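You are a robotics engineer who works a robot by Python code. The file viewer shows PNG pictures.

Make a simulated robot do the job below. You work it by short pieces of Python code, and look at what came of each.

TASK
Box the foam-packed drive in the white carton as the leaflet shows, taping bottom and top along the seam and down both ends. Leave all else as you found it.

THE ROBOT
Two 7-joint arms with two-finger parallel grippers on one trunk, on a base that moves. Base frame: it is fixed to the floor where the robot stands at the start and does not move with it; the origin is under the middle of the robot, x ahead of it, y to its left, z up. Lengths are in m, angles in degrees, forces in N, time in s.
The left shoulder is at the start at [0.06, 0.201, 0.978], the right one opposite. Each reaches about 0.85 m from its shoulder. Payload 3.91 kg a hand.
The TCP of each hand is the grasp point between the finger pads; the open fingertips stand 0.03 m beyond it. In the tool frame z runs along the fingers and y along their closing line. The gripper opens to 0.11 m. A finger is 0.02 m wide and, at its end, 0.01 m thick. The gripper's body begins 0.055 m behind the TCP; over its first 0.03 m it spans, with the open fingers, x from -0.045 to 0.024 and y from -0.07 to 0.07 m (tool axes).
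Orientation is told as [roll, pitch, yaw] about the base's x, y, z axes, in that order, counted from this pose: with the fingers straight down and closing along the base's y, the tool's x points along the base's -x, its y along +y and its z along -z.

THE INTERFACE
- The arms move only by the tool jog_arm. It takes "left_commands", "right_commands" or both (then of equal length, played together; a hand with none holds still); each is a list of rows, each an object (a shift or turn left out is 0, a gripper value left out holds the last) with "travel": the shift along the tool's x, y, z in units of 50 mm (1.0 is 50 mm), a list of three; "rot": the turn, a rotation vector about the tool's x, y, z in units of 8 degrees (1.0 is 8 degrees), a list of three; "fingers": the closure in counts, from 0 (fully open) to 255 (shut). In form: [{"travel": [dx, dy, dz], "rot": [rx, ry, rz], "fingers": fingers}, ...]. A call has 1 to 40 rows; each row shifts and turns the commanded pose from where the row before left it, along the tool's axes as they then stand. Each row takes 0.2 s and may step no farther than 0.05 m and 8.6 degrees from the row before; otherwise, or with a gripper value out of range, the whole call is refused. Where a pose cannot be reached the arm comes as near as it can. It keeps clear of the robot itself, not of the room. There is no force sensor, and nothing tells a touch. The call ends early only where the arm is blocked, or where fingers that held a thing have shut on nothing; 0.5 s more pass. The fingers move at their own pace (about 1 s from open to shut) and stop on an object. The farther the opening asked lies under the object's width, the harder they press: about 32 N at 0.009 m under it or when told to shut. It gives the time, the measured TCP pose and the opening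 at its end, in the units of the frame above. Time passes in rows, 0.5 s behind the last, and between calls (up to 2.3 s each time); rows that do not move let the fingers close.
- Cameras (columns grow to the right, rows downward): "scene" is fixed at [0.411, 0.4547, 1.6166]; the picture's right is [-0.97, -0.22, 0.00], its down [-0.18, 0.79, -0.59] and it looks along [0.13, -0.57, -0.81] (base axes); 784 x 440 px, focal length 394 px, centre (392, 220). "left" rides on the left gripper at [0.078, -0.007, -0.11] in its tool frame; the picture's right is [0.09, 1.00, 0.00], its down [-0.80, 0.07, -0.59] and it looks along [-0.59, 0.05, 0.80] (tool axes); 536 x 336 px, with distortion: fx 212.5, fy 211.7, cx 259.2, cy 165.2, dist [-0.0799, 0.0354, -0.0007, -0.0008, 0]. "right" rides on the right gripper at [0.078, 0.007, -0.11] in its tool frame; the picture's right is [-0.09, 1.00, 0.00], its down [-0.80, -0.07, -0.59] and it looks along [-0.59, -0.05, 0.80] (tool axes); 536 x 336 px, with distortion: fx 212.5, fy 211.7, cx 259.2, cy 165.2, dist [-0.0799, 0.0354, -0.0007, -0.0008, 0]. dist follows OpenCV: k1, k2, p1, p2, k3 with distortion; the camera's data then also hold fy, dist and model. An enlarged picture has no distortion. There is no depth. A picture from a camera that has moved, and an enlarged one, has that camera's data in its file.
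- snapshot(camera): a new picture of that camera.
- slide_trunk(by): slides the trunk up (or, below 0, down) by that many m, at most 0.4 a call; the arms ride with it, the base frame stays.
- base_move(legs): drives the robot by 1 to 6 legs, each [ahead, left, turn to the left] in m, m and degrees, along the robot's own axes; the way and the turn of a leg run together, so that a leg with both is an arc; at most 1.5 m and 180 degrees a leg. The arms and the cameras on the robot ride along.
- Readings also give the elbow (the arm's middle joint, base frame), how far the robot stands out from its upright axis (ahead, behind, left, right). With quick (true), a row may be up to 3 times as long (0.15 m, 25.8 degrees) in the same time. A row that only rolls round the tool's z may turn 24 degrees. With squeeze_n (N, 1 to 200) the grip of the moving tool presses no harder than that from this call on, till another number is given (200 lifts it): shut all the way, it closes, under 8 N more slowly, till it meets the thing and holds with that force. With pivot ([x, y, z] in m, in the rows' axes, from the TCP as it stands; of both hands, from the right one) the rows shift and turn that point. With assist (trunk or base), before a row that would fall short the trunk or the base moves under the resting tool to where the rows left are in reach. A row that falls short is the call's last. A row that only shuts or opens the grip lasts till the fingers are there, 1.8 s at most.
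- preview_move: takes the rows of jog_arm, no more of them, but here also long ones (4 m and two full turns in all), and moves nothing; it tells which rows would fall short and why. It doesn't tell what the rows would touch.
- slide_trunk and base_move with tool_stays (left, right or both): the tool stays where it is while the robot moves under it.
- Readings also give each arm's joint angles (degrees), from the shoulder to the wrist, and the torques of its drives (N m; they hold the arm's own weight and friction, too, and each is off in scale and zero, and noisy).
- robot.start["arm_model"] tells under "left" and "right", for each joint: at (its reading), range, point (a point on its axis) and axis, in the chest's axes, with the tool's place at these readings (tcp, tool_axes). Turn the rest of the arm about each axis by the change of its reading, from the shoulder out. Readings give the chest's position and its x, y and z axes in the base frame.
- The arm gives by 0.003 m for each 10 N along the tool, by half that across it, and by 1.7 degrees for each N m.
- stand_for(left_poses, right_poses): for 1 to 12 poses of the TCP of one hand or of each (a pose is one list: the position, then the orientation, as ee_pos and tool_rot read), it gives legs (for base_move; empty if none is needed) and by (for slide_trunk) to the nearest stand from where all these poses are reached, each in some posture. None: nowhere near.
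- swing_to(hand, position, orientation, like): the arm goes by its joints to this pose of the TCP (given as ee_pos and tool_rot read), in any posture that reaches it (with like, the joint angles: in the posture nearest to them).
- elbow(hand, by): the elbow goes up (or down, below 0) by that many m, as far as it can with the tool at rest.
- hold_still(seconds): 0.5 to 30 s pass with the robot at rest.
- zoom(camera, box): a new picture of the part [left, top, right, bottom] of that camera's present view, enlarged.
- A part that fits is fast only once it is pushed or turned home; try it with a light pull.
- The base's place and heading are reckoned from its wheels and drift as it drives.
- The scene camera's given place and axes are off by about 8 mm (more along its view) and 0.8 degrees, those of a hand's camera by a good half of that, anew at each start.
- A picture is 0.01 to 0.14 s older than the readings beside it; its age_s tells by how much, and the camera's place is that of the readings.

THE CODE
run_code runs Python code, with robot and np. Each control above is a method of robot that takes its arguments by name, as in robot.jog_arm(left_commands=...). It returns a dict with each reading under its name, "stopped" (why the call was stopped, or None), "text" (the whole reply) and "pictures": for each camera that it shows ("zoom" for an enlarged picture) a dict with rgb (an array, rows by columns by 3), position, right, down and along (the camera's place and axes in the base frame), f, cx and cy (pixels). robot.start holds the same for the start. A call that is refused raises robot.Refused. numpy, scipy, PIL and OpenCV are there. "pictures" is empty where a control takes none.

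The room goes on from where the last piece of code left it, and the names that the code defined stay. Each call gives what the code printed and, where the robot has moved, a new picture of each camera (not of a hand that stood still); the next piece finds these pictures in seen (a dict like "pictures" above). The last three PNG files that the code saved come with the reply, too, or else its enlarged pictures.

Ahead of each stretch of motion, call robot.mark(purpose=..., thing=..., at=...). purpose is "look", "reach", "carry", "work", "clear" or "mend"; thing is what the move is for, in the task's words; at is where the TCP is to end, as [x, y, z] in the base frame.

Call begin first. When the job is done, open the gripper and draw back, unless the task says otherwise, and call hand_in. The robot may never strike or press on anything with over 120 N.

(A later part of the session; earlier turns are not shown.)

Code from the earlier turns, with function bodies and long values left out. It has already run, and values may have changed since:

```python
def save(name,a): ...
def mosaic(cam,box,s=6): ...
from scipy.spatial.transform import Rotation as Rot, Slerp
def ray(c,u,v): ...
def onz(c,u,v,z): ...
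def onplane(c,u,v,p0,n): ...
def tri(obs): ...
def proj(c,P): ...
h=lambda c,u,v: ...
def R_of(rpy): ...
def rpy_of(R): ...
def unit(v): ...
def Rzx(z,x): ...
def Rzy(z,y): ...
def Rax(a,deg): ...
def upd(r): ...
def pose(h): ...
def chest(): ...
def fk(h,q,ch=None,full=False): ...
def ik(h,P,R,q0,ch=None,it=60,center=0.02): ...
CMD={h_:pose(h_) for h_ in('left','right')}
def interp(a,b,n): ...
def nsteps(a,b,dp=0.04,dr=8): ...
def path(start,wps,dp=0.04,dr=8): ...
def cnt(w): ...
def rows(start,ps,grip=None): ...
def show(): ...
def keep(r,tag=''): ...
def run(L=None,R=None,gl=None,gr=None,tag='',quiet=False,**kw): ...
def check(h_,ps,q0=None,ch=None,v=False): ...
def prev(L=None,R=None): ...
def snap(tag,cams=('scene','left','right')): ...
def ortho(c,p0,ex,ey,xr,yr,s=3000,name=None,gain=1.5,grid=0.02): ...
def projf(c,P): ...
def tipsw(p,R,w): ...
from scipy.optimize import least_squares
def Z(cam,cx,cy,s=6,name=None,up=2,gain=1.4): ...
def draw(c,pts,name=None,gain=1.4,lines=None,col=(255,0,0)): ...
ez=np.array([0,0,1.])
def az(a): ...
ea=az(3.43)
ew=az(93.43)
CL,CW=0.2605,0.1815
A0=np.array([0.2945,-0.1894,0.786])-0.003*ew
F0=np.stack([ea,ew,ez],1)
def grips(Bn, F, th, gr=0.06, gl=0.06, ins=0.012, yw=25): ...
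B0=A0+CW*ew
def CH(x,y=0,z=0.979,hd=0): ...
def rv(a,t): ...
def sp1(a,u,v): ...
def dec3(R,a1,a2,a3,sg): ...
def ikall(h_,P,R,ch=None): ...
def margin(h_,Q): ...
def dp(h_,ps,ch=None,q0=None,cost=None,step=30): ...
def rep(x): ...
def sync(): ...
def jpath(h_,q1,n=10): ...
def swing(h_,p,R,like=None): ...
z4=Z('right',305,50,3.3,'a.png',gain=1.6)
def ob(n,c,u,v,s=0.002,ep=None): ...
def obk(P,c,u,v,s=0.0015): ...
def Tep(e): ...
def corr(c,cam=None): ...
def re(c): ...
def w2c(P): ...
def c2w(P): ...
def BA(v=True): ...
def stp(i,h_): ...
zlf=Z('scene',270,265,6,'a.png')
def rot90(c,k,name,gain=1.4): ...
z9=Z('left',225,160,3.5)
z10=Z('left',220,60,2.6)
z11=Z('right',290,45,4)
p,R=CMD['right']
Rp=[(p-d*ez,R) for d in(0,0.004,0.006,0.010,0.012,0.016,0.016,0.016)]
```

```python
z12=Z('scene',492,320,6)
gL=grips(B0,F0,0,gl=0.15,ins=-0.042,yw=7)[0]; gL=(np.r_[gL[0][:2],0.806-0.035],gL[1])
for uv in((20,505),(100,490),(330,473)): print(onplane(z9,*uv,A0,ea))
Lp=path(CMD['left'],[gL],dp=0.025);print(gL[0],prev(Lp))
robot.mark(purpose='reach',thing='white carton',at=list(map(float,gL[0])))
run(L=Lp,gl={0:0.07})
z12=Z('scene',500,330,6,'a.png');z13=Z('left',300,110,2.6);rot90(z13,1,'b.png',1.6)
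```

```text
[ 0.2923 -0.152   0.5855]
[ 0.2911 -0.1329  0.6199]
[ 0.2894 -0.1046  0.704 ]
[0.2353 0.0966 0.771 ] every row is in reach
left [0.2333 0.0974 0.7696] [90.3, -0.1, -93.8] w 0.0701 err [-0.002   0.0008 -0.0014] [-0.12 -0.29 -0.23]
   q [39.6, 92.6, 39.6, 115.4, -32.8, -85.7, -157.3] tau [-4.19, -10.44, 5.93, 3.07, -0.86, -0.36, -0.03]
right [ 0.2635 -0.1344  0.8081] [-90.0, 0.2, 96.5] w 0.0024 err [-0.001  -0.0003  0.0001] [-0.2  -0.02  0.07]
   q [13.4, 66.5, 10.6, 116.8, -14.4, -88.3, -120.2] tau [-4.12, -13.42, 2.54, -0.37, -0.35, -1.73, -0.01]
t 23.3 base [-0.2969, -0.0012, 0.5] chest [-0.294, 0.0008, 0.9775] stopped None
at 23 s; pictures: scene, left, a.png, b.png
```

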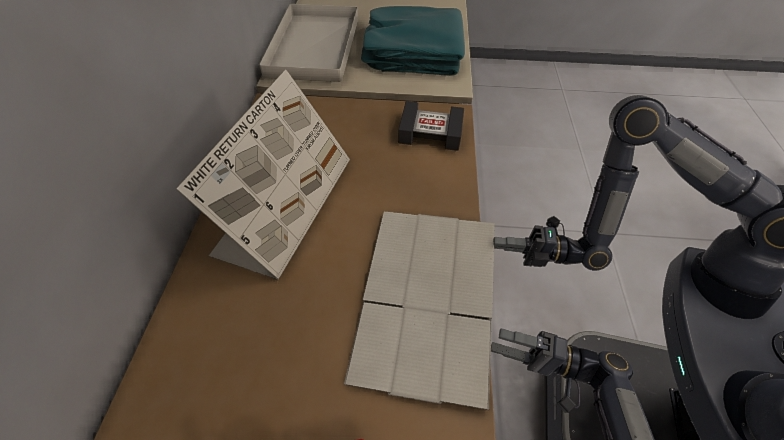

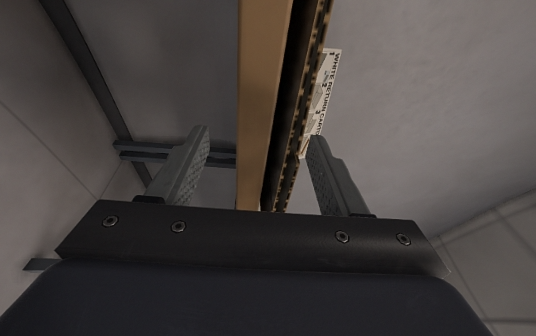

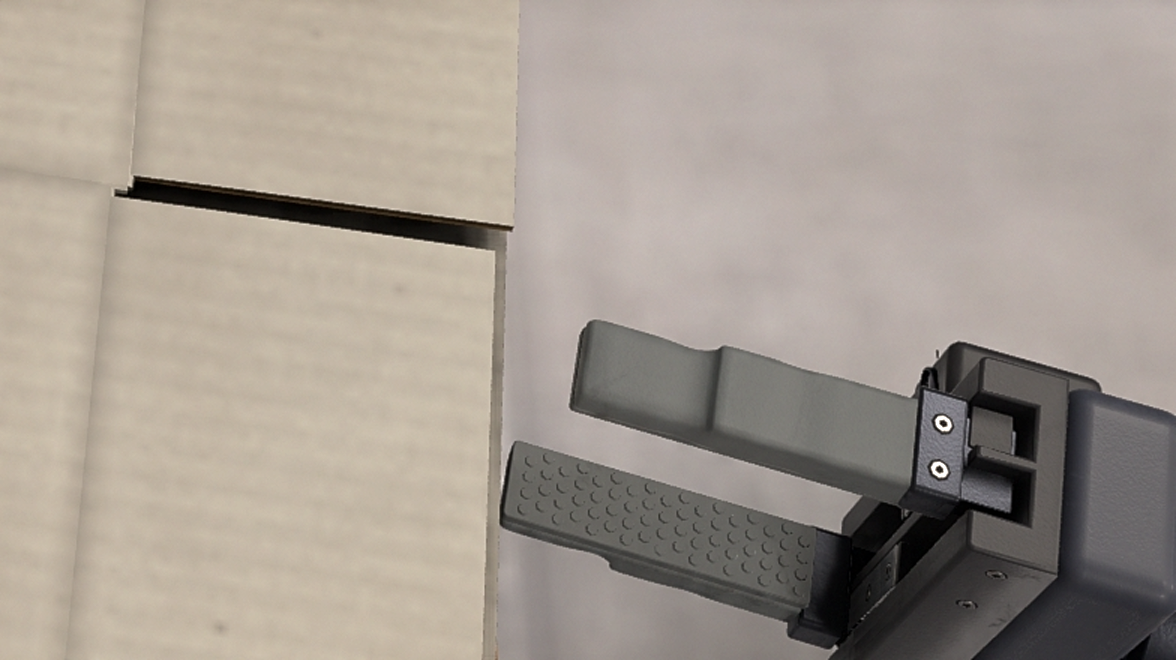

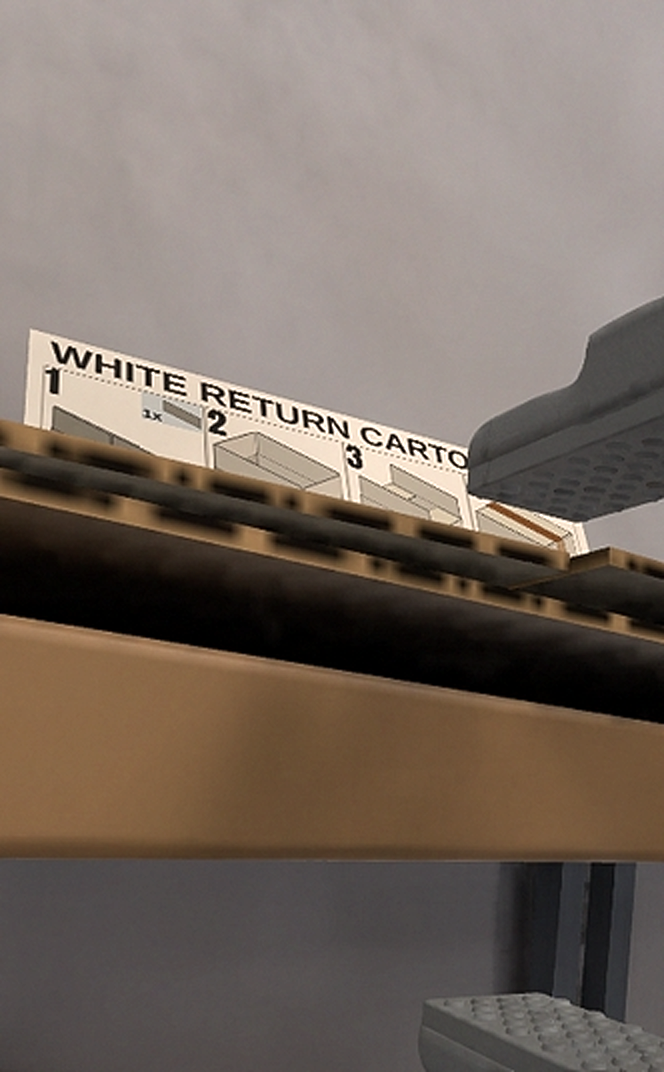

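```python
def rotc(c,k,name=None,gain=1.5):
    def one(c,W):
        d=dict(c);d['right']=np.array(c['down']);d['down']=-np.array(c['right']);d['cx']=c['cy'];d['cy']=W-1-c['cx'];return d
    for _ in range(k%4):
        W=c['rgb'].shape[1];c=one(c,W);c['rgb']=np.ascontiguousarray(np.rot90(c['rgb']));c.pop('raw',None)
    if name: save(name,np.clip(c['rgb']*float(gain),0,255).astype(np.uint8))
    return c
u13=rotc(z13,1)
print('top long corner',tri([(u13,609,548),(z12,512,226)]))
print('short corner',tri([(u13,570,556),(z12,495,251)]))
e_b=onz(z12,502,410,0.7965);e_s=onz(z12,490,410,0.805);print(e_b,e_b@ea,e_s@ea)
t=tipsw(*pose('left'),0.0701);print(t['pp'],t['pp']@ea,t['mp']@ea, onz(z12,570,409,t['pp'][2])@ea, tri([(u13,470,495),(z12,571,411)]))
for uv in((450,572),(450,592),(450,682),(450,858)): print(onplane(u13,*uv,e_b,ea))
for uv in((450,525),(450,546)): print(onplane(u13,*uv,e_s,ea))
```

```text
top long corner (array([0.2823, 0.0664, 0.8075]), [0.0018, 0.0018])
short corner (array([0.2853, 0.0727, 0.8051]), [0.0019, 0.0019])
[0.2777 0.1059 0.7965] 0.28357328726628916 0.28797864894633285
[0.2637 0.1055 0.8048] 0.26955468121626 0.2670376313218906 0.26969990062546334 (array([0.2644, 0.1069, 0.8038]), [0.0016, 0.0016])
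[0.2779 0.1028 0.7946]
[0.2779 0.1025 0.7916]
[0.278  0.1012 0.7779]
[0.2782 0.0985 0.7509]
[0.2824 0.1009 0.8031]
[0.2825 0.1006 0.7998]
at 23 s; pictures: none, as the robot has not moved
```

```python
p,R=CMD['left'];R2=grips(B0,F0,0,yw=2)[0][1]
robot.mark(purpose='work',thing='white carton',at=list(map(float,p+0.018*ea-0.02*ez)))
run(L=path(CMD['left'],[(p+0.018*ea-0.003*ez,R2,0.007),(p+0.018*ea-0.020*ez,None,0.005)]))
z12=Z('scene',490,295,3.3,'a.png');u13=rotc(Z('left',300,110,2.6),1,'b.png')
```

```text
left [0.2526 0.0985 0.7499] [90.2, -0.1, -88.7] w 0.0704 err [-0.0007  0.0009 -0.0011] [-0.1  -0.2  -0.13]
   q [32.4, 92.7, 35.6, 108.9, -27.0, -91.4, -151.0] tau [-4.24, -11.22, 5.11, 2.28, -0.81, -0.45, -0.03]
right [ 0.2642 -0.1328  0.8074] [-90.0, 0.2, 96.5] w 0.0024 err [-0.0003  0.0013 -0.0006] [-0.2  -0.02  0.07]
   q [13.4, 66.7, 10.5, 116.6, -14.5, -88.4, -120.3] tau [-4.17, -13.72, 2.8, -0.4, -0.43, -1.68, 0.05]
t 25.1 base [-0.2969, -0.0012, 0.5] chest [-0.2939, 0.0007, 0.9779] stopped None
at 25 s; pictures: scene, left, a.png, b.png
```

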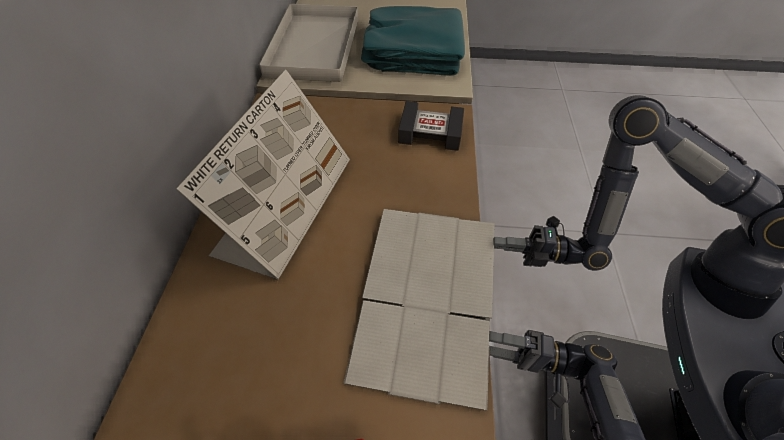

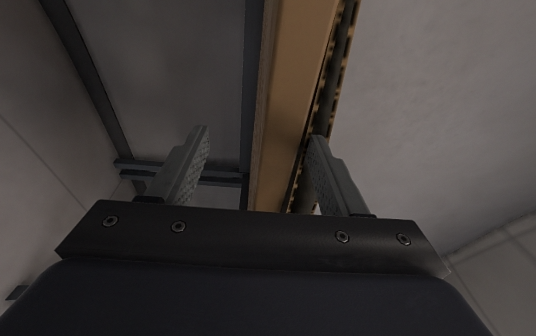

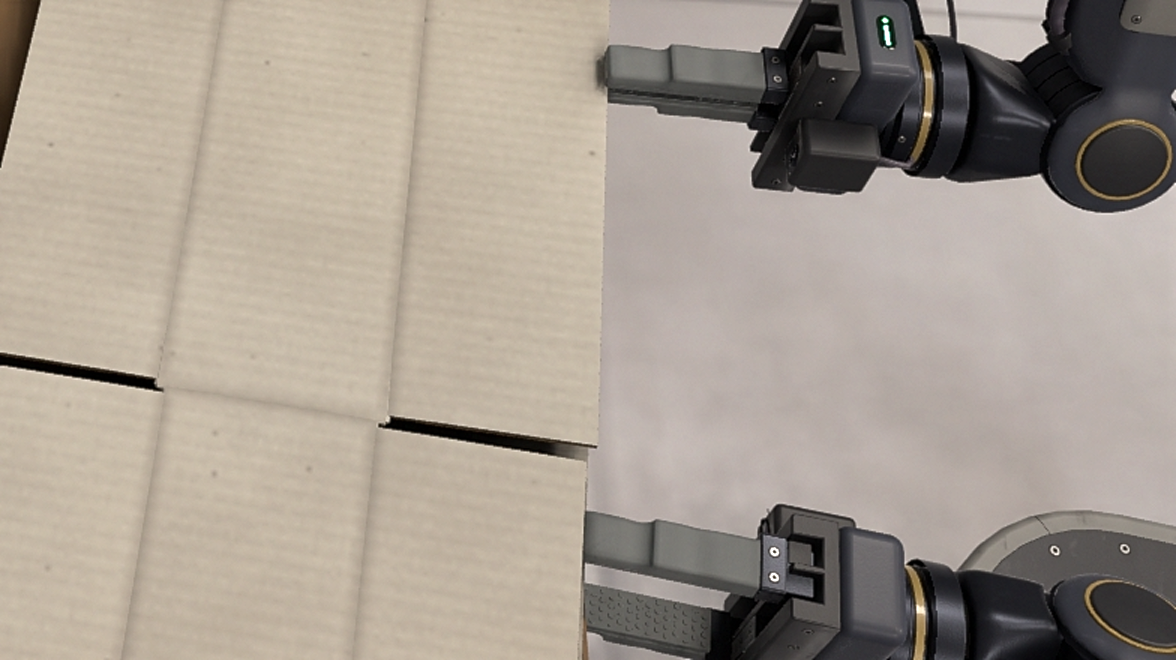

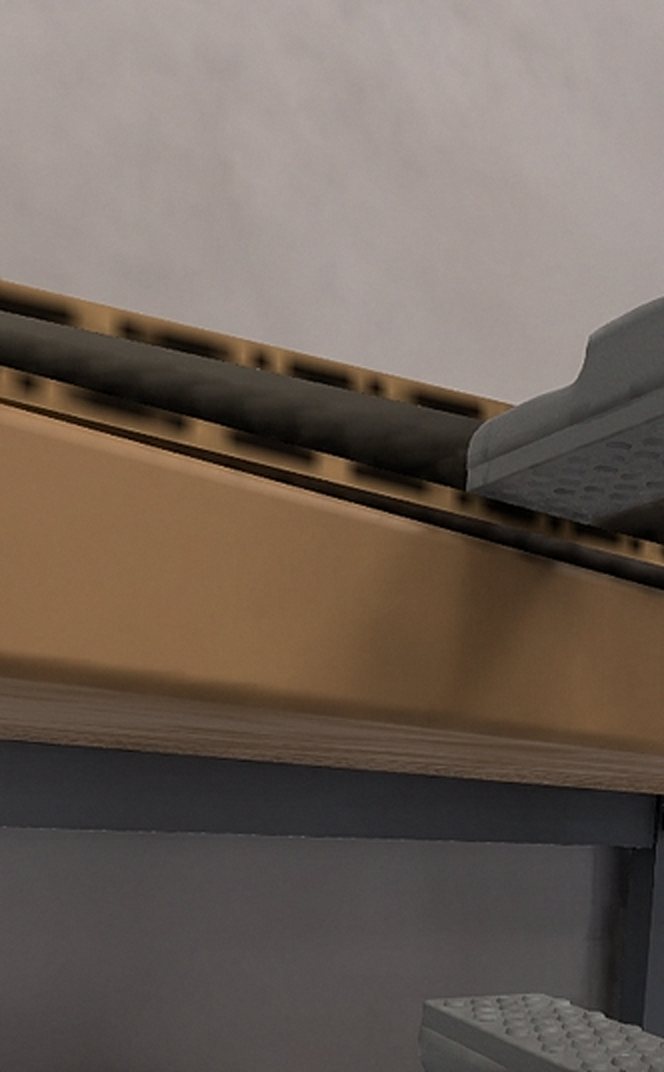

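```python
pl,Rl=CMD['left'];pr,Rr=CMD['right']
robot.mark(purpose='work',thing='white carton',at=list(map(float,pl+0.015*ea)))
Rp=[(pr+d*ez+0.17*d*ew,Rr) for d in(0.004,0.008,0.012,0.015,0.018,0.021,0.024)]
Lp=[(pl+d*ea,Rl) for d in(0,0.0005,0.001,0.003,0.007,0.011,0.015)]
run(Lp,Rp)
z12=Z('scene',490,295,3.3,'a.png');u13=rotc(Z('left',300,110,2.6),1,'b.png');u14=rotc(Z('right',280,110,2.6),3,'c.png')
```

```text
left [0.2671 0.1006 0.7518] [90.2, -0.1, -88.8] w 0.0705 err [-0.0011  0.0021  0.0008] [-0.1  -0.2  -0.23]
   q [31.9, 92.0, 36.1, 106.6, -26.2, -89.0, -150.1] tau [-4.19, -12.25, 5.13, 2.01, -0.67, -0.43, -0.01]
right [ 0.2646 -0.1297  0.831 ] [-89.8, 0.4, 96.3] w 0.0024 err [ 0.0003  0.0003 -0.001 ] [-0.42  0.15 -0.13]
   q [12.9, 63.1, 12.5, 118.9, -12.2, -86.9, -121.6] tau [-4.49, -13.87, 2.92, -0.3, -0.49, -1.81, 0.11]
t 26.9 base [-0.2969, -0.0012, 0.5] chest [-0.2939, 0.0007, 0.978] stopped None
at 27 s; pictures: scene, right, left, a.png, b.png, c.png
```

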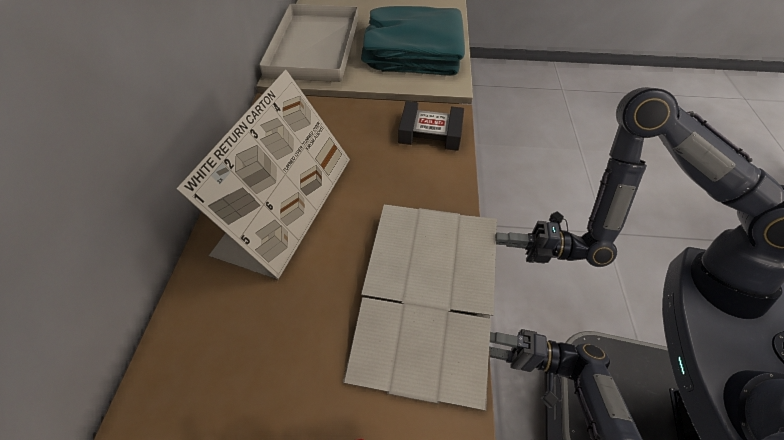

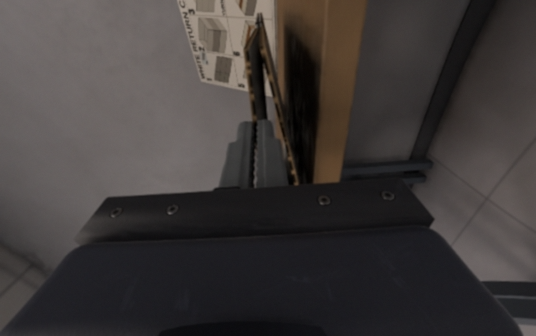

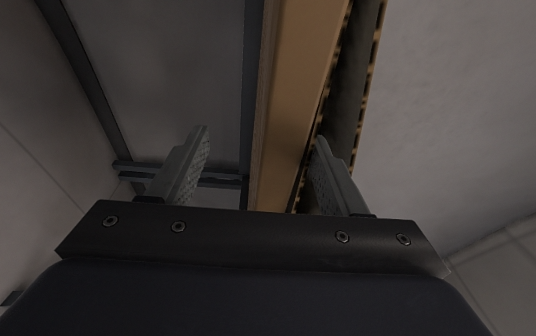

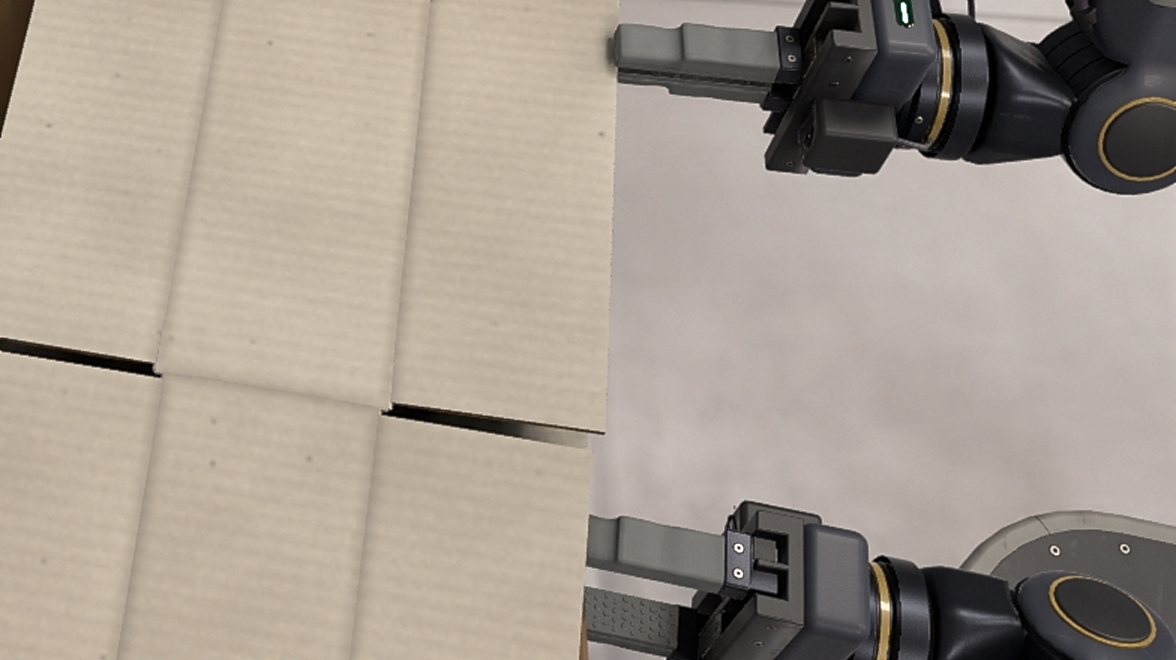

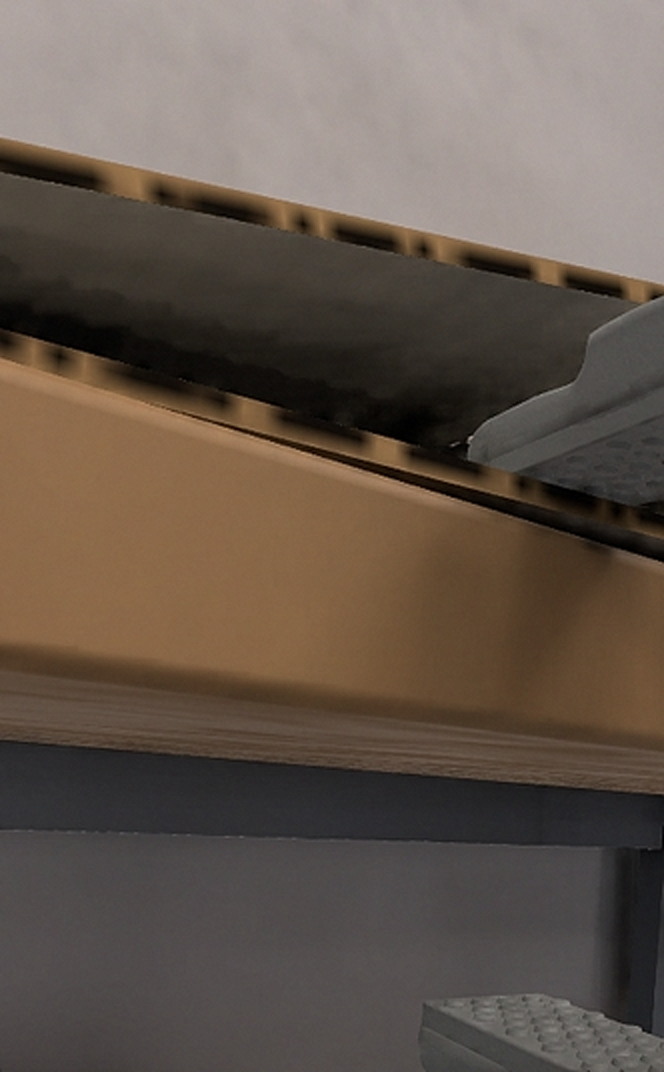

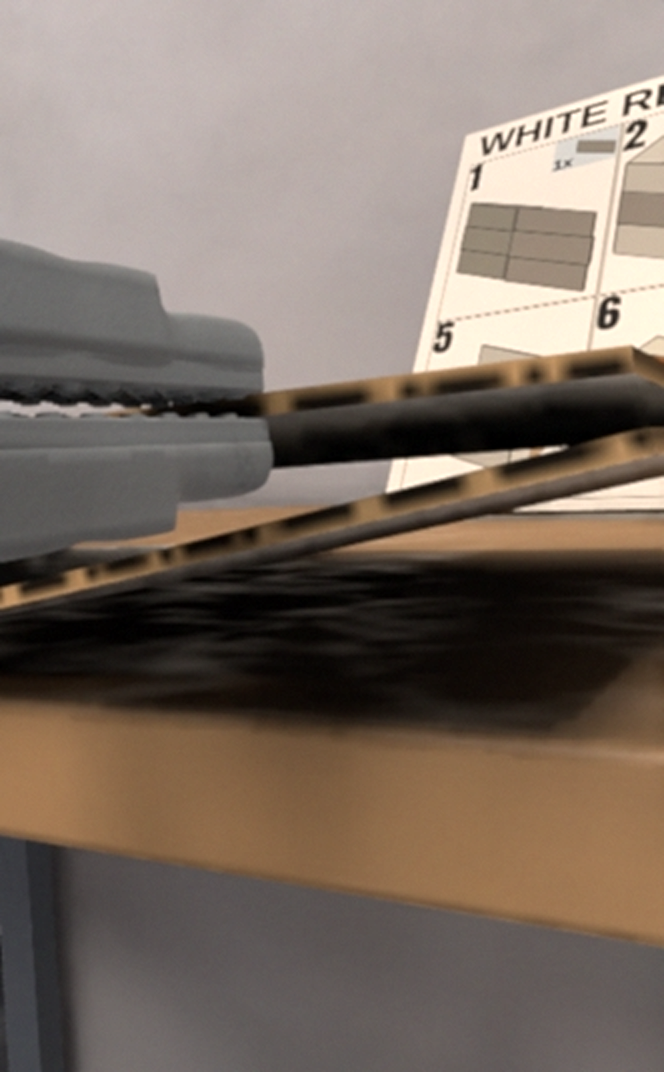

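```python
pl,Rl=CMD['left'];pr,Rr=CMD['right']
B1=B0.copy();B1[2]=0.783; B1+=0.002*ew
print(pr,grips(B1,F0,15.5,ins=-0.028,yw=3)[1][0])
def gr_(th,ins,yw,dz=0,B=None):
    g=grips(B1 if B is None else B,F0,th,ins=ins,yw=yw)[1];return (g[0]+dz*ez,g[1])
Rp=[(pr+0.001*ea,Rr),(pr+0.002*ea+0.002*ez,Rr),(pr+0.004*ea+0.004*ez,Rr),(pr+0.007*ea+0.005*ez,Rr)]
Rp+=[gr_(15.5+9.5*s,-0.021+0.031*s,3+22*s,0.005) for s in np.linspace(0,1,9)[1:]]
Lp=[(pl-0.003*ez,Rl),(pl-0.006*ez,Rl)]
robot.mark(purpose='work',thing='white carton',at=list(map(float,Rp[-1][0])))
run(Lp,[CMD['right']]*2+Rp,gr={2:0.013})
z12=Z('scene',460,295,2,'a.png');u14=rotc(Z('right',280,110,2.6),3,'c.png')
```

```text
[ 0.2643 -0.13    0.832 ] [ 0.2626 -0.1256  0.8315]
left [0.2697 0.1004 0.7473] [90.6, 0.1, -88.4] w 0.0717 err [0.0015 0.0019 0.0023] [ 0.12 -0.6   0.17]
   q [31.6, 92.6, 35.7, 105.5, -26.7, -89.2, -149.8] tau [-3.49, -8.55, 2.26, 2.59, 0.65, 0.5, -0.1]
right [ 0.299  -0.1145  0.8635] [-90.0, 0.0, 118.4] w 0.0126 err [-0.0009 -0.0016 -0.0012] [-0.    0.   -0.03]
   q [15.7, 54.3, 9.4, 110.8, -38.8, -64.0, -104.5] tau [-4.97, -14.67, 3.48, -2.25, -0.21, -2.15, 0.01]
t 30.0 base [-0.2969, -0.0012, 0.5] chest [-0.2943, 0.0005, 0.978] stopped None
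at 30 s; pictures: scene, right, left, a.png, c.png
```

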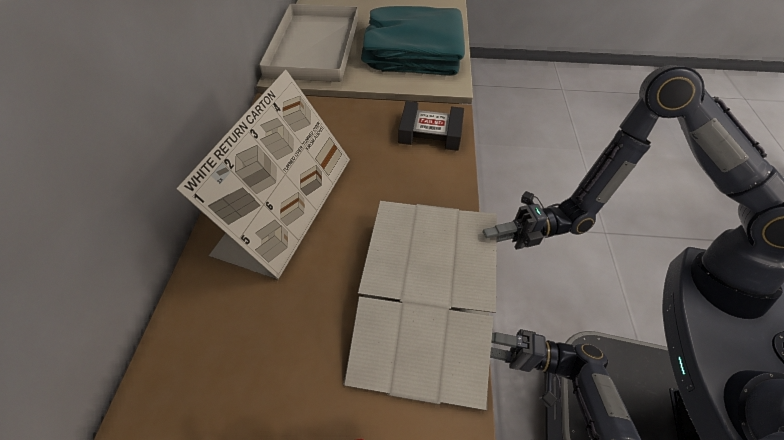

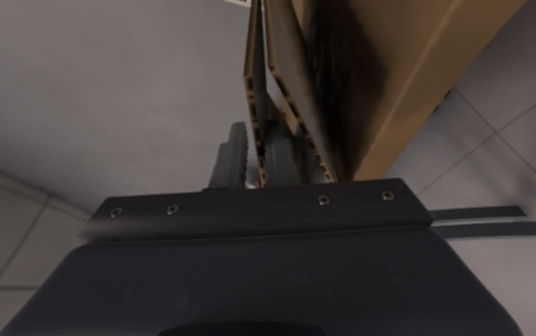

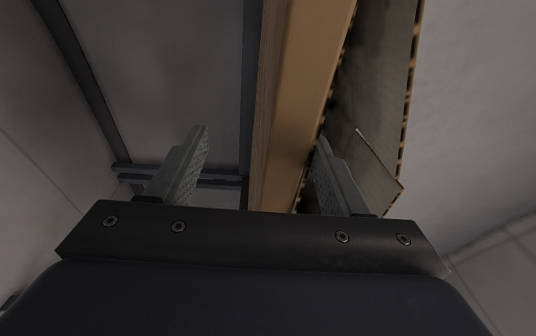

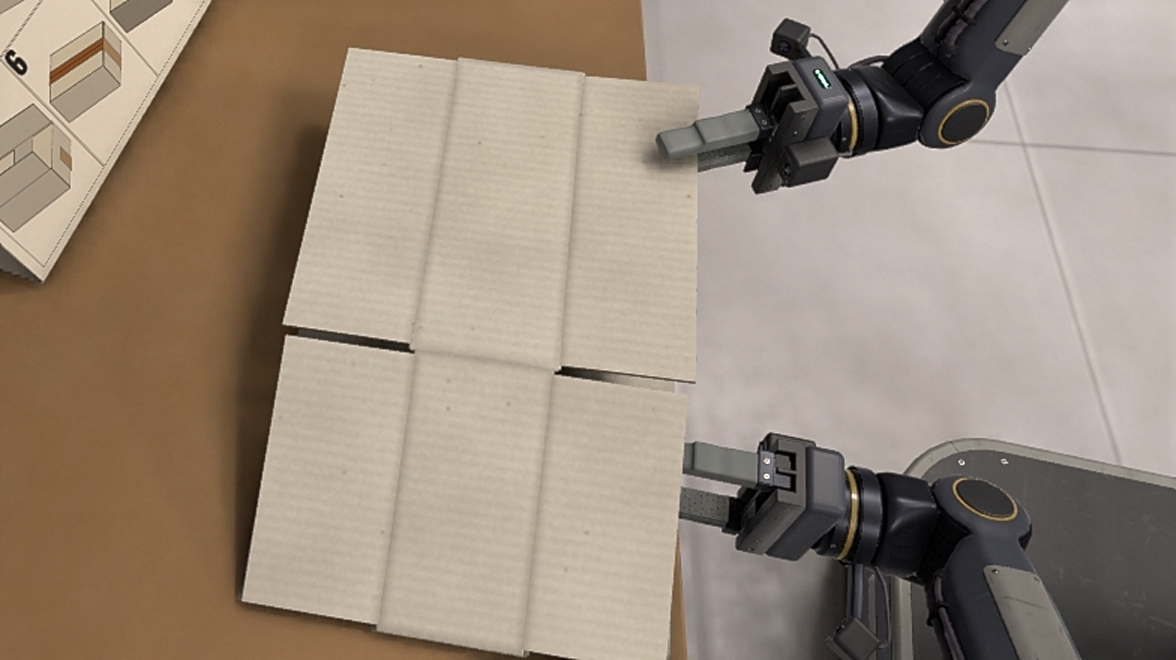

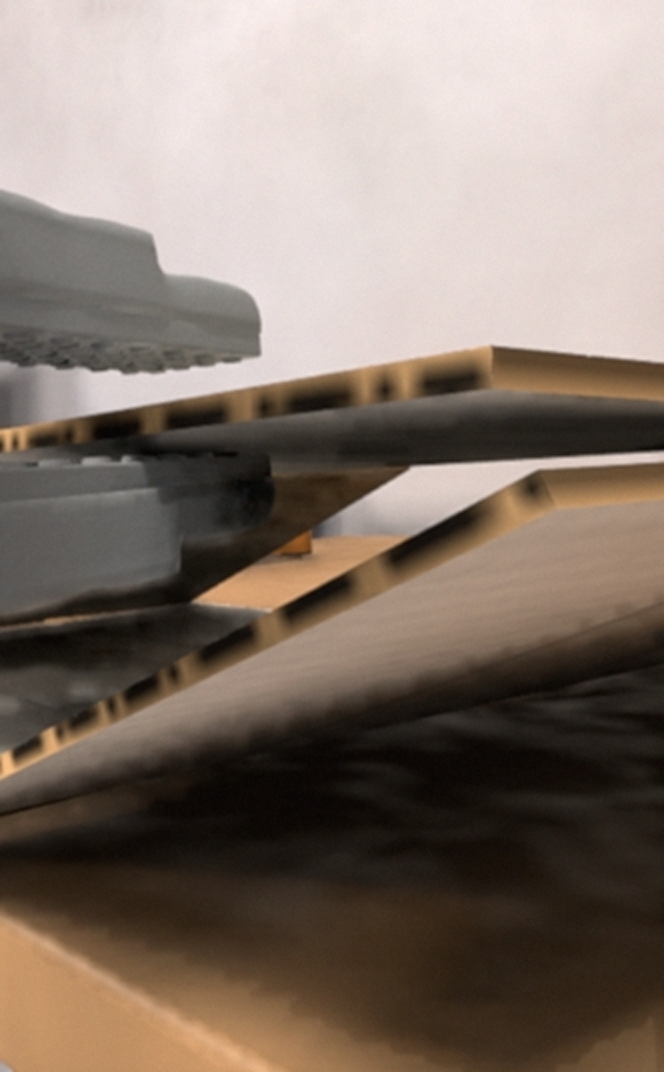

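```python
pl,Rl=CMD['left'];pr,Rr=CMD['right']
robot.mark(purpose='work',thing='white carton',at=list(map(float,gr_(65,0.010,25,0,B1-0.065*ea)[0])))
Rp=[(pr-0.002*ez,Rr),(pr-0.004*ez,Rr),(pr-0.004*ez,Rr),(pr-0.004*ez,Rr)];Lp=[(pl,Rl)]*3+[(pl+0.005*ez,Rl)]
ins0=(pl-B1)@ea;gl0=CL-(pl-B1)@ew;print(ins0,gl0)
for s in np.linspace(0,1,13)[1:]:
    B=B1-0.065*s*ea
    Rp.append(gr_(25+40*s,0.010,25,0.001+0.002*s,B))
    g=grips(B,F0,0,gl=gl0+(0.06-gl0)*s,ins=ins0+(0.011-ins0)*min(1,1.5*s),yw=2+23*s)[0];Lp.append((np.r_[g[0][:2],0.7505],g[1]))
print(prev(Lp,Rp))
run(Lp,Rp,gr={0:0})
z12=Z('scene',480,325,2,'a.png');u13=rotc(Z('left',300,110,2),1,'b.png')
```

```text
-0.008999999999999963 0.15199999999999997
every row is in reach
left [0.2162 0.1898 0.7511] [90.4, 0.3, -111.9] w 0.071 err [-0.0016  0.0021  0.0006] [ 0.13 -0.48 -0.33]
   q [49.0, 73.5, 22.5, 114.6, -57.6, -67.5, -126.1] tau [-2.06, -11.94, 2.77, 1.08, 0.4, -0.48, 0.12]
right [ 0.2294 -0.028   0.949 ] [-89.0, 0.9, 118.3] w 0.003 err [-0.0004  0.0012 -0.0015] [-1.27  0.45 -0.14]
   q [2.2, 42.0, 16.7, 126.6, -14.7, -64.9, -116.5] tau [-3.23, -13.81, 3.54, -4.26, -0.48, -3.43, 0.43]
t 33.7 base [-0.2969, -0.0012, 0.5] chest [-0.2943, 0.0013, 0.9775] stopped None
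at 34 s; pictures: scene, right, left, a.png, b.png
```

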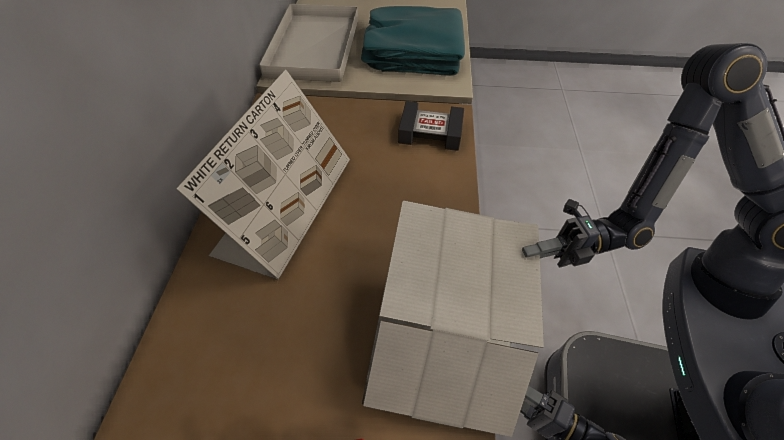

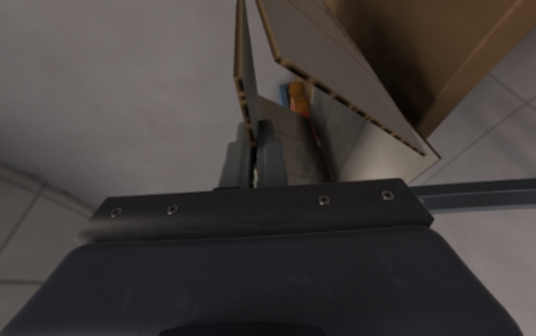

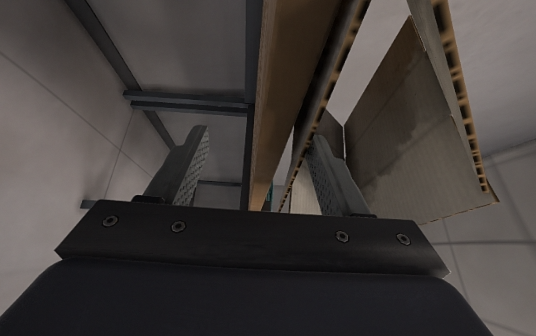

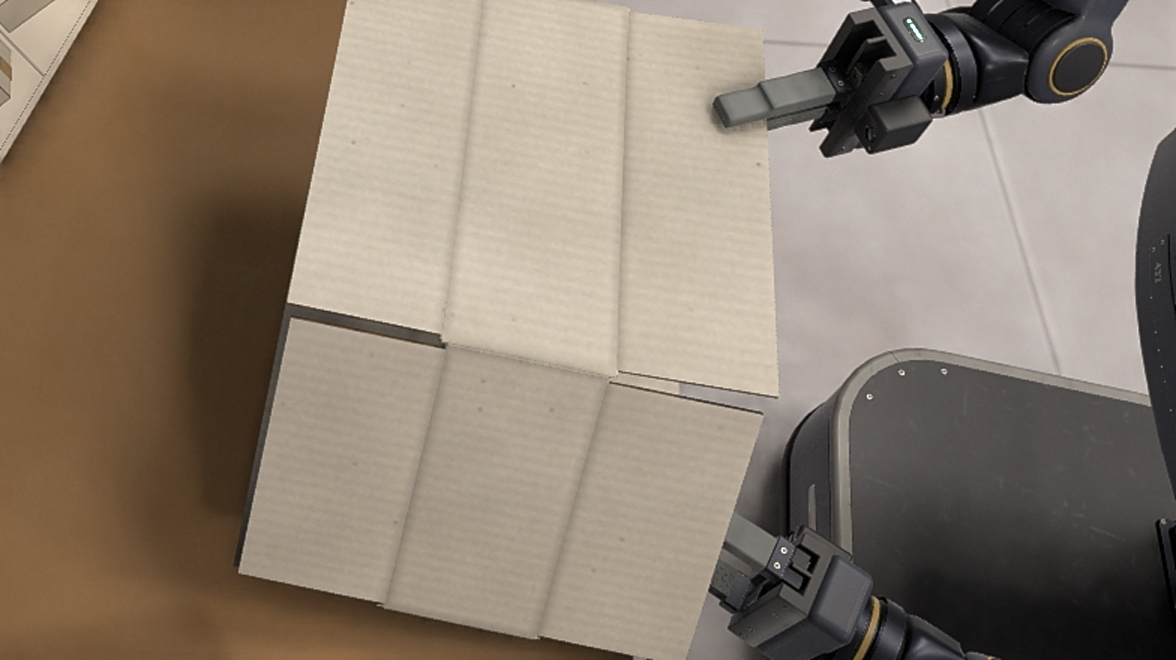

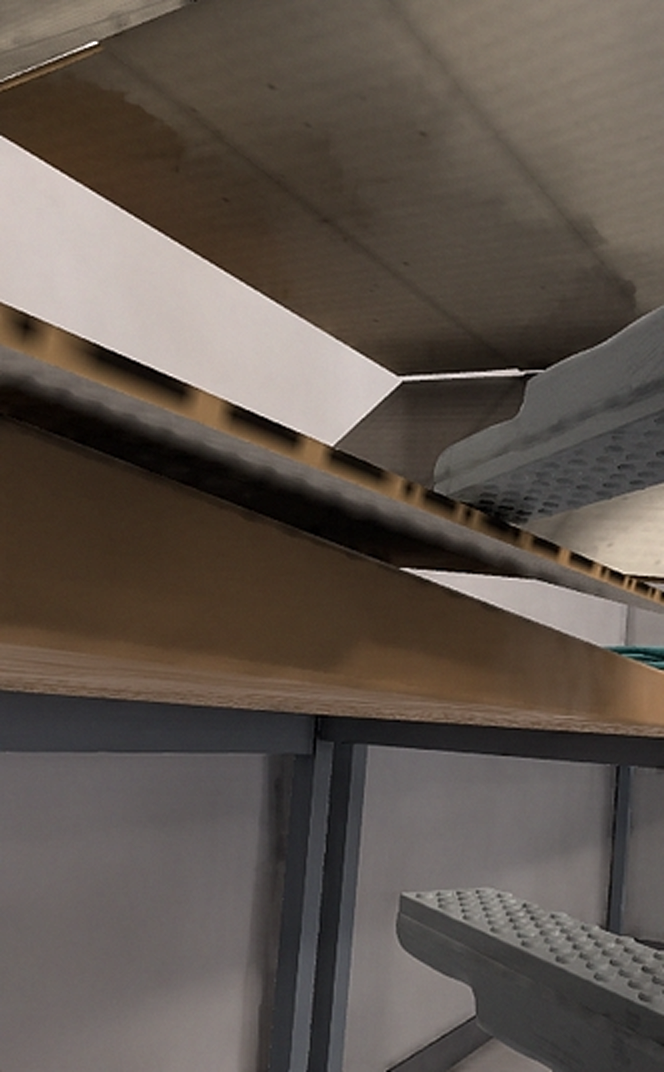

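```python
DIM=dict(L=0.2605,W=0.1815,H=0.102,F=0.090,T=0.0035)
PAN=['AB','BC','CD','DA']
def cpts(M):
    D=dict(DIM);D.update({k:M[k] for k in DIM if k in M})
    Fm=Rot.from_rotvec([M['rx'],M['ry'],M['rz']]).as_matrix()@M['F0'];a,w,n=Fm.T;t=np.radians(M['th']);c=np.array([M['x'],M['y'],M['z']])
    s=D['W']*(-np.cos(t)*w+np.sin(t)*n);V=dict(B=c-D['L']/2*w-s/2);V['C']=V['B']+D['L']*w;V['A']=V['B']+s;V['D']=V['C']+s
    P={}
    for pn in PAN:
        p0,p1=V[pn[0]],V[pn[1]];d=unit(p1-p0);inw=np.cross(a,d);hh=D['H']/2-(D['T'] if pn in('AB','CD') else 0)
        for e,sg in(('n',-1),('f',1)):
            f=np.radians(M.get(pn+e,0));fd=np.cos(f)*sg*a+np.sin(f)*inw;out=np.sin(f)*sg*a-np.cos(f)*inw
            for v,pp in((pn[0],p0+0.003*d),(pn[1],p1-0.003*d)):
                hg=pp+sg*hh*a
                P[pn+e+v+'h']=hg-inw*D['T']/2;P[pn+e+v+'t']=hg+D['F']*fd+out*D['T']/2;P[pn+e+v+'i']=hg+D['F']*fd-out*D['T']/2;P[pn+e+v+'g']=hg+inw*D['T']/2
    return P,Fm,V
def clines(M):
    P=cpts(M)[0];Ls=[]
    for pn in PAN:
        for e in 'nf':
            q=[P[pn+e+pn[0]+'h'],P[pn+e+pn[0]+'t'],P[pn+e+pn[1]+'t'],P[pn+e+pn[1]+'h']]
            Ls+=[(q[i],q[(i+1)%4]) for i in range(4)]
        Ls.append((P[pn+'n'+pn[0]+'h'],P[pn+'f'+pn[0]+'h']))
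    return Ls
def cfit(M,obs,free,pri=None):
    M=dict(M);x0=np.array([M.get(k,DIM.get(k,0)) for k in free],float)
    sg=np.array([(pri or {}).get(k,0.05 if k in 'xyzLWHF' else 0.3 if k[0]=='r' else 40) for k in free])
    def res(x):
        M.update(zip(free,x));P=cpts(M)[0];out=[(x-x0)/sg]
        for n,c,u,v in obs:
            o,d=ray(c,u,v)
            if isinstance(n,str): w=P[n]-o;out.append((w-d*(w@d))/0.001)
            else:
                m=unit(np.cross(d,P[n[1]]-P[n[0]]));out.append(m*((P[n[0]]-o)@m)/0.001)
        return np.concatenate(out)
    s=least_squares(res,x0,x_scale=sg,loss='soft_l1',f_scale=2);res(s.x)
    print({k:round(float(M[k]),4 if k in 'xyzLWHF' or k[0]=='r' else 1) for k in free});print(np.linalg.norm(s.fun[len(free):].reshape(-1,3),axis=1).round(1));print(cpts(M)[1].T)
    return M
def Fu(cam,name=None,gain=1.5):
    return Z(cam,392 if cam=='scene' else 268,220 if cam=='scene' else 168,1.001,name,2,gain)
zL=Z('left',390,110,1.5,'a.png',gain=1.8);zR=Z('right',330,110,1.5,'b.png',gain=1.8)
```

```text
at 34 s; pictures: a.png, b.png
```

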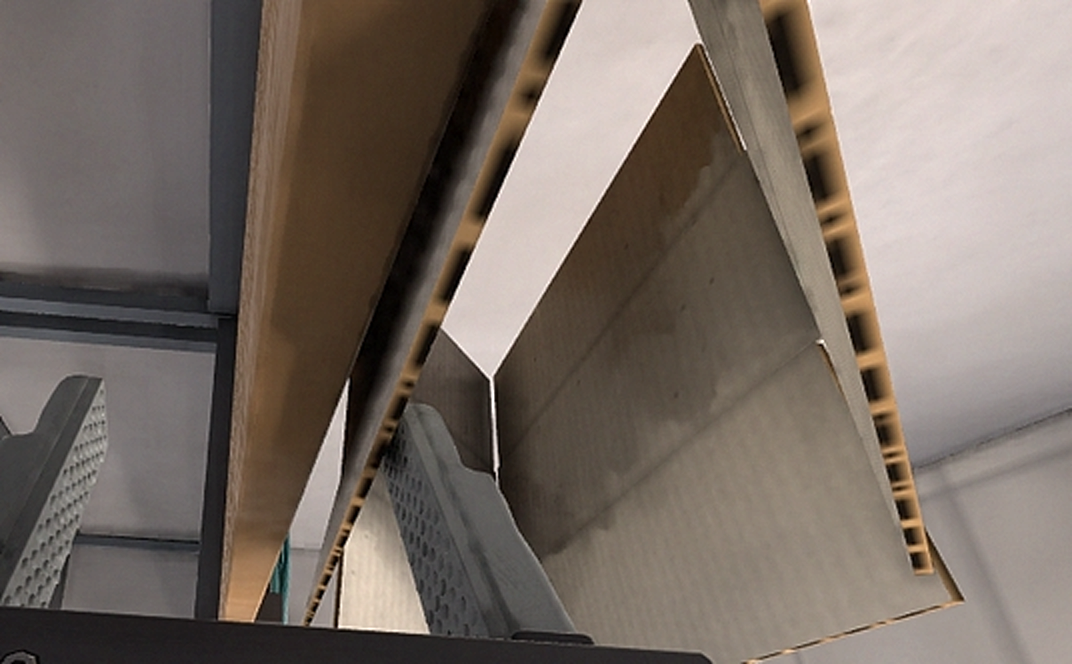

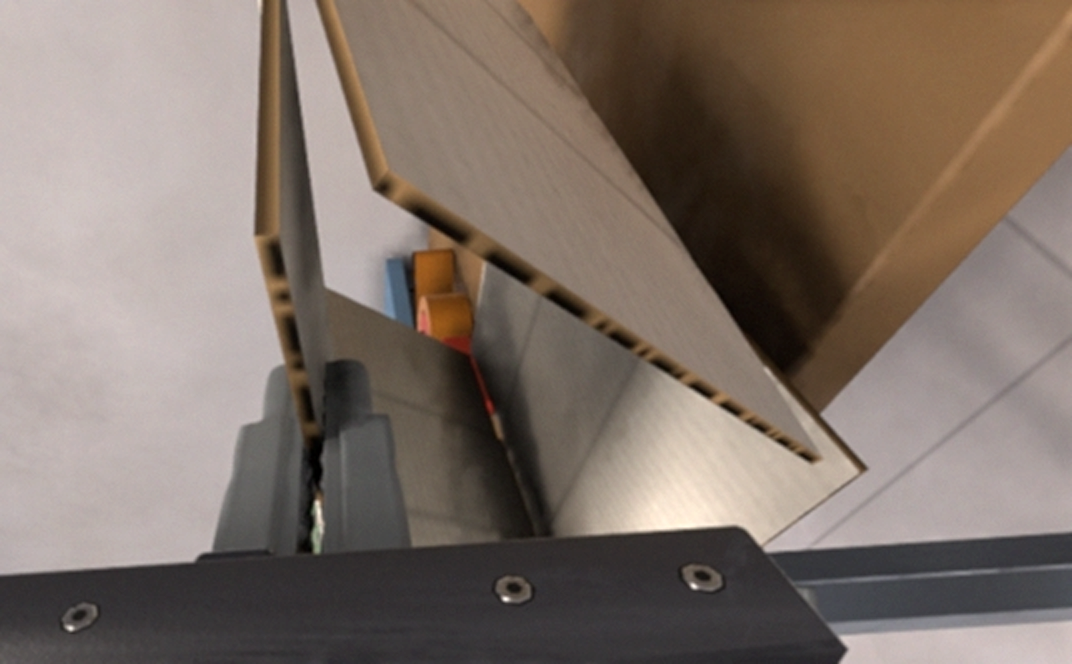

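```python
M=dict(F0=F0,rx=0,ry=0,rz=0,x=0.36,y=0.09,z=0.87,th=55)
o=[('DAnAt',z12,764,29),('DAnDt',z12,779,396),('DAnDh',z12,618,372),('DAfDh',z12,442,334),('DAfDt',z12,288,302),('CDfDt',z12,291,319),('CDnDt',z12,763,414),('CDfCt',z12,239,573),('CDnCh',z12,540,636),
('DAnDt',zL,964,601),('CDnDt',zL,933,573),('DAfDi',zL,696,43),('DAfAi',zL,495,376),('DAnAt',zR,255,235),('ABnAt',zR,390,171),('ABnBt',zR,823,460),('BCnBt',zR,868,468),(('BCnBi','BCnCi'),zL,582,0),(('BCnBi','BCnCi'),zL,443,322)]
M=cfit(M,o,['x','y','z','rx','ry','rz','th','DAn','BCn','L','W','H','F'],dict(L=.003,W=.003,H=.003,F=.003))
P,Fm,V=cpts(M)
for k in('BCnBi','BCnCi','BCnBh','BCnCh','BCfBt','BCfCt','DAnAt','DAnDt'):print(k,P[k])
print(tipsw(*pose('left'),0.071))
```

```text
{'x': 0.3675, 'y': 0.1033, 'z': 0.8798, 'rx': -0.0359, 'ry': -0.1099, 'rz': 0.006, 'th': 48.0, 'DAn': -8.4, 'BCn': -9.9, 'L': 0.2579, 'W': 0.1816, 'H': 0.1039, 'F': 0.0893}
[2.1 0.5 0.3 1.5 1.5 0.6 0.1 0.5 1.4 2.  2.4 1.5 1.  0.8 1.  0.6 0.8 0.3 0.3]
[[ 0.9919  0.0677  0.1072]
 [-0.0634  0.9971 -0.0426]
 [-0.1098  0.0355  0.9933]]
BCnBi [0.2415 0.0259 0.787 ]
BCnCi [0.2255 0.2771 0.7762]
BCnBh [0.3277 0.0323 0.8083]
BCnCh [0.3117 0.2835 0.7975]
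BCfBt [0.5193 0.0454 0.829 ]
BCfCt [0.5034 0.2966 0.8182]
DAnAt [ 0.2314 -0.0894  0.9545]
DAnDt [0.2154 0.1617 0.9438]
{'pm': array([0.2481, 0.188 , 0.7159]), 'mm': array([0.2406, 0.1694, 0.7158]), 'pp': array([0.2475, 0.1878, 0.7869]), 'mp': array([0.24  , 0.1693, 0.7868])}
at 34 s; pictures: none, as the robot has not moved
```

```python
pl,Rl=CMD['left'];pr,Rr=CMD['right']
Rp=path(CMD['right'],[(pr-0.028*ez-0.015*ew,None,0.011),(pr-0.028*ez-0.015*ew-0.018*ea,None,0.005)])
Lp=[(pl,Rl)]*2+interp(CMD['left'],(pl+0.008*ea+0.004*ez+0.015*ew,Rl),5)
robot.mark(purpose='work',thing='white carton',at=list(map(float,Lp[-1][0])))
run(Lp,Rp)
z12=Z('scene',480,325,2,'a.png');zL=Z('left',390,110,1.5,'b.png',gain=1.8)
```

```text
left [0.2252 0.2049 0.7542] [90.1, 0.2, -111.7] w 0.0705 err [ 0.0003  0.0018 -0.0003] [ 0.15 -0.17 -0.13]
   q [49.7, 71.6, 22.4, 112.9, -58.9, -65.8, -122.4] tau [-3.22, -12.41, 4.34, 1.57, -0.19, -0.85, 0.01]
right [ 0.2138 -0.0445  0.9227] [-89.4, 0.5, 118.0] w 0.003 err [0.0011 0.0007 0.0002] [-0.72  0.29 -0.43]
   q [5.9, 45.7, 15.6, 129.6, -19.4, -71.1, -117.2] tau [-3.7, -12.46, 3.19, -2.09, -0.63, -2.23, 0.3]
t 35.6 base [-0.2969, -0.0012, 0.5] chest [-0.2933, -0.0005, 0.9789] stopped None
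at 36 s; pictures: scene, right, left, a.png, b.png
```

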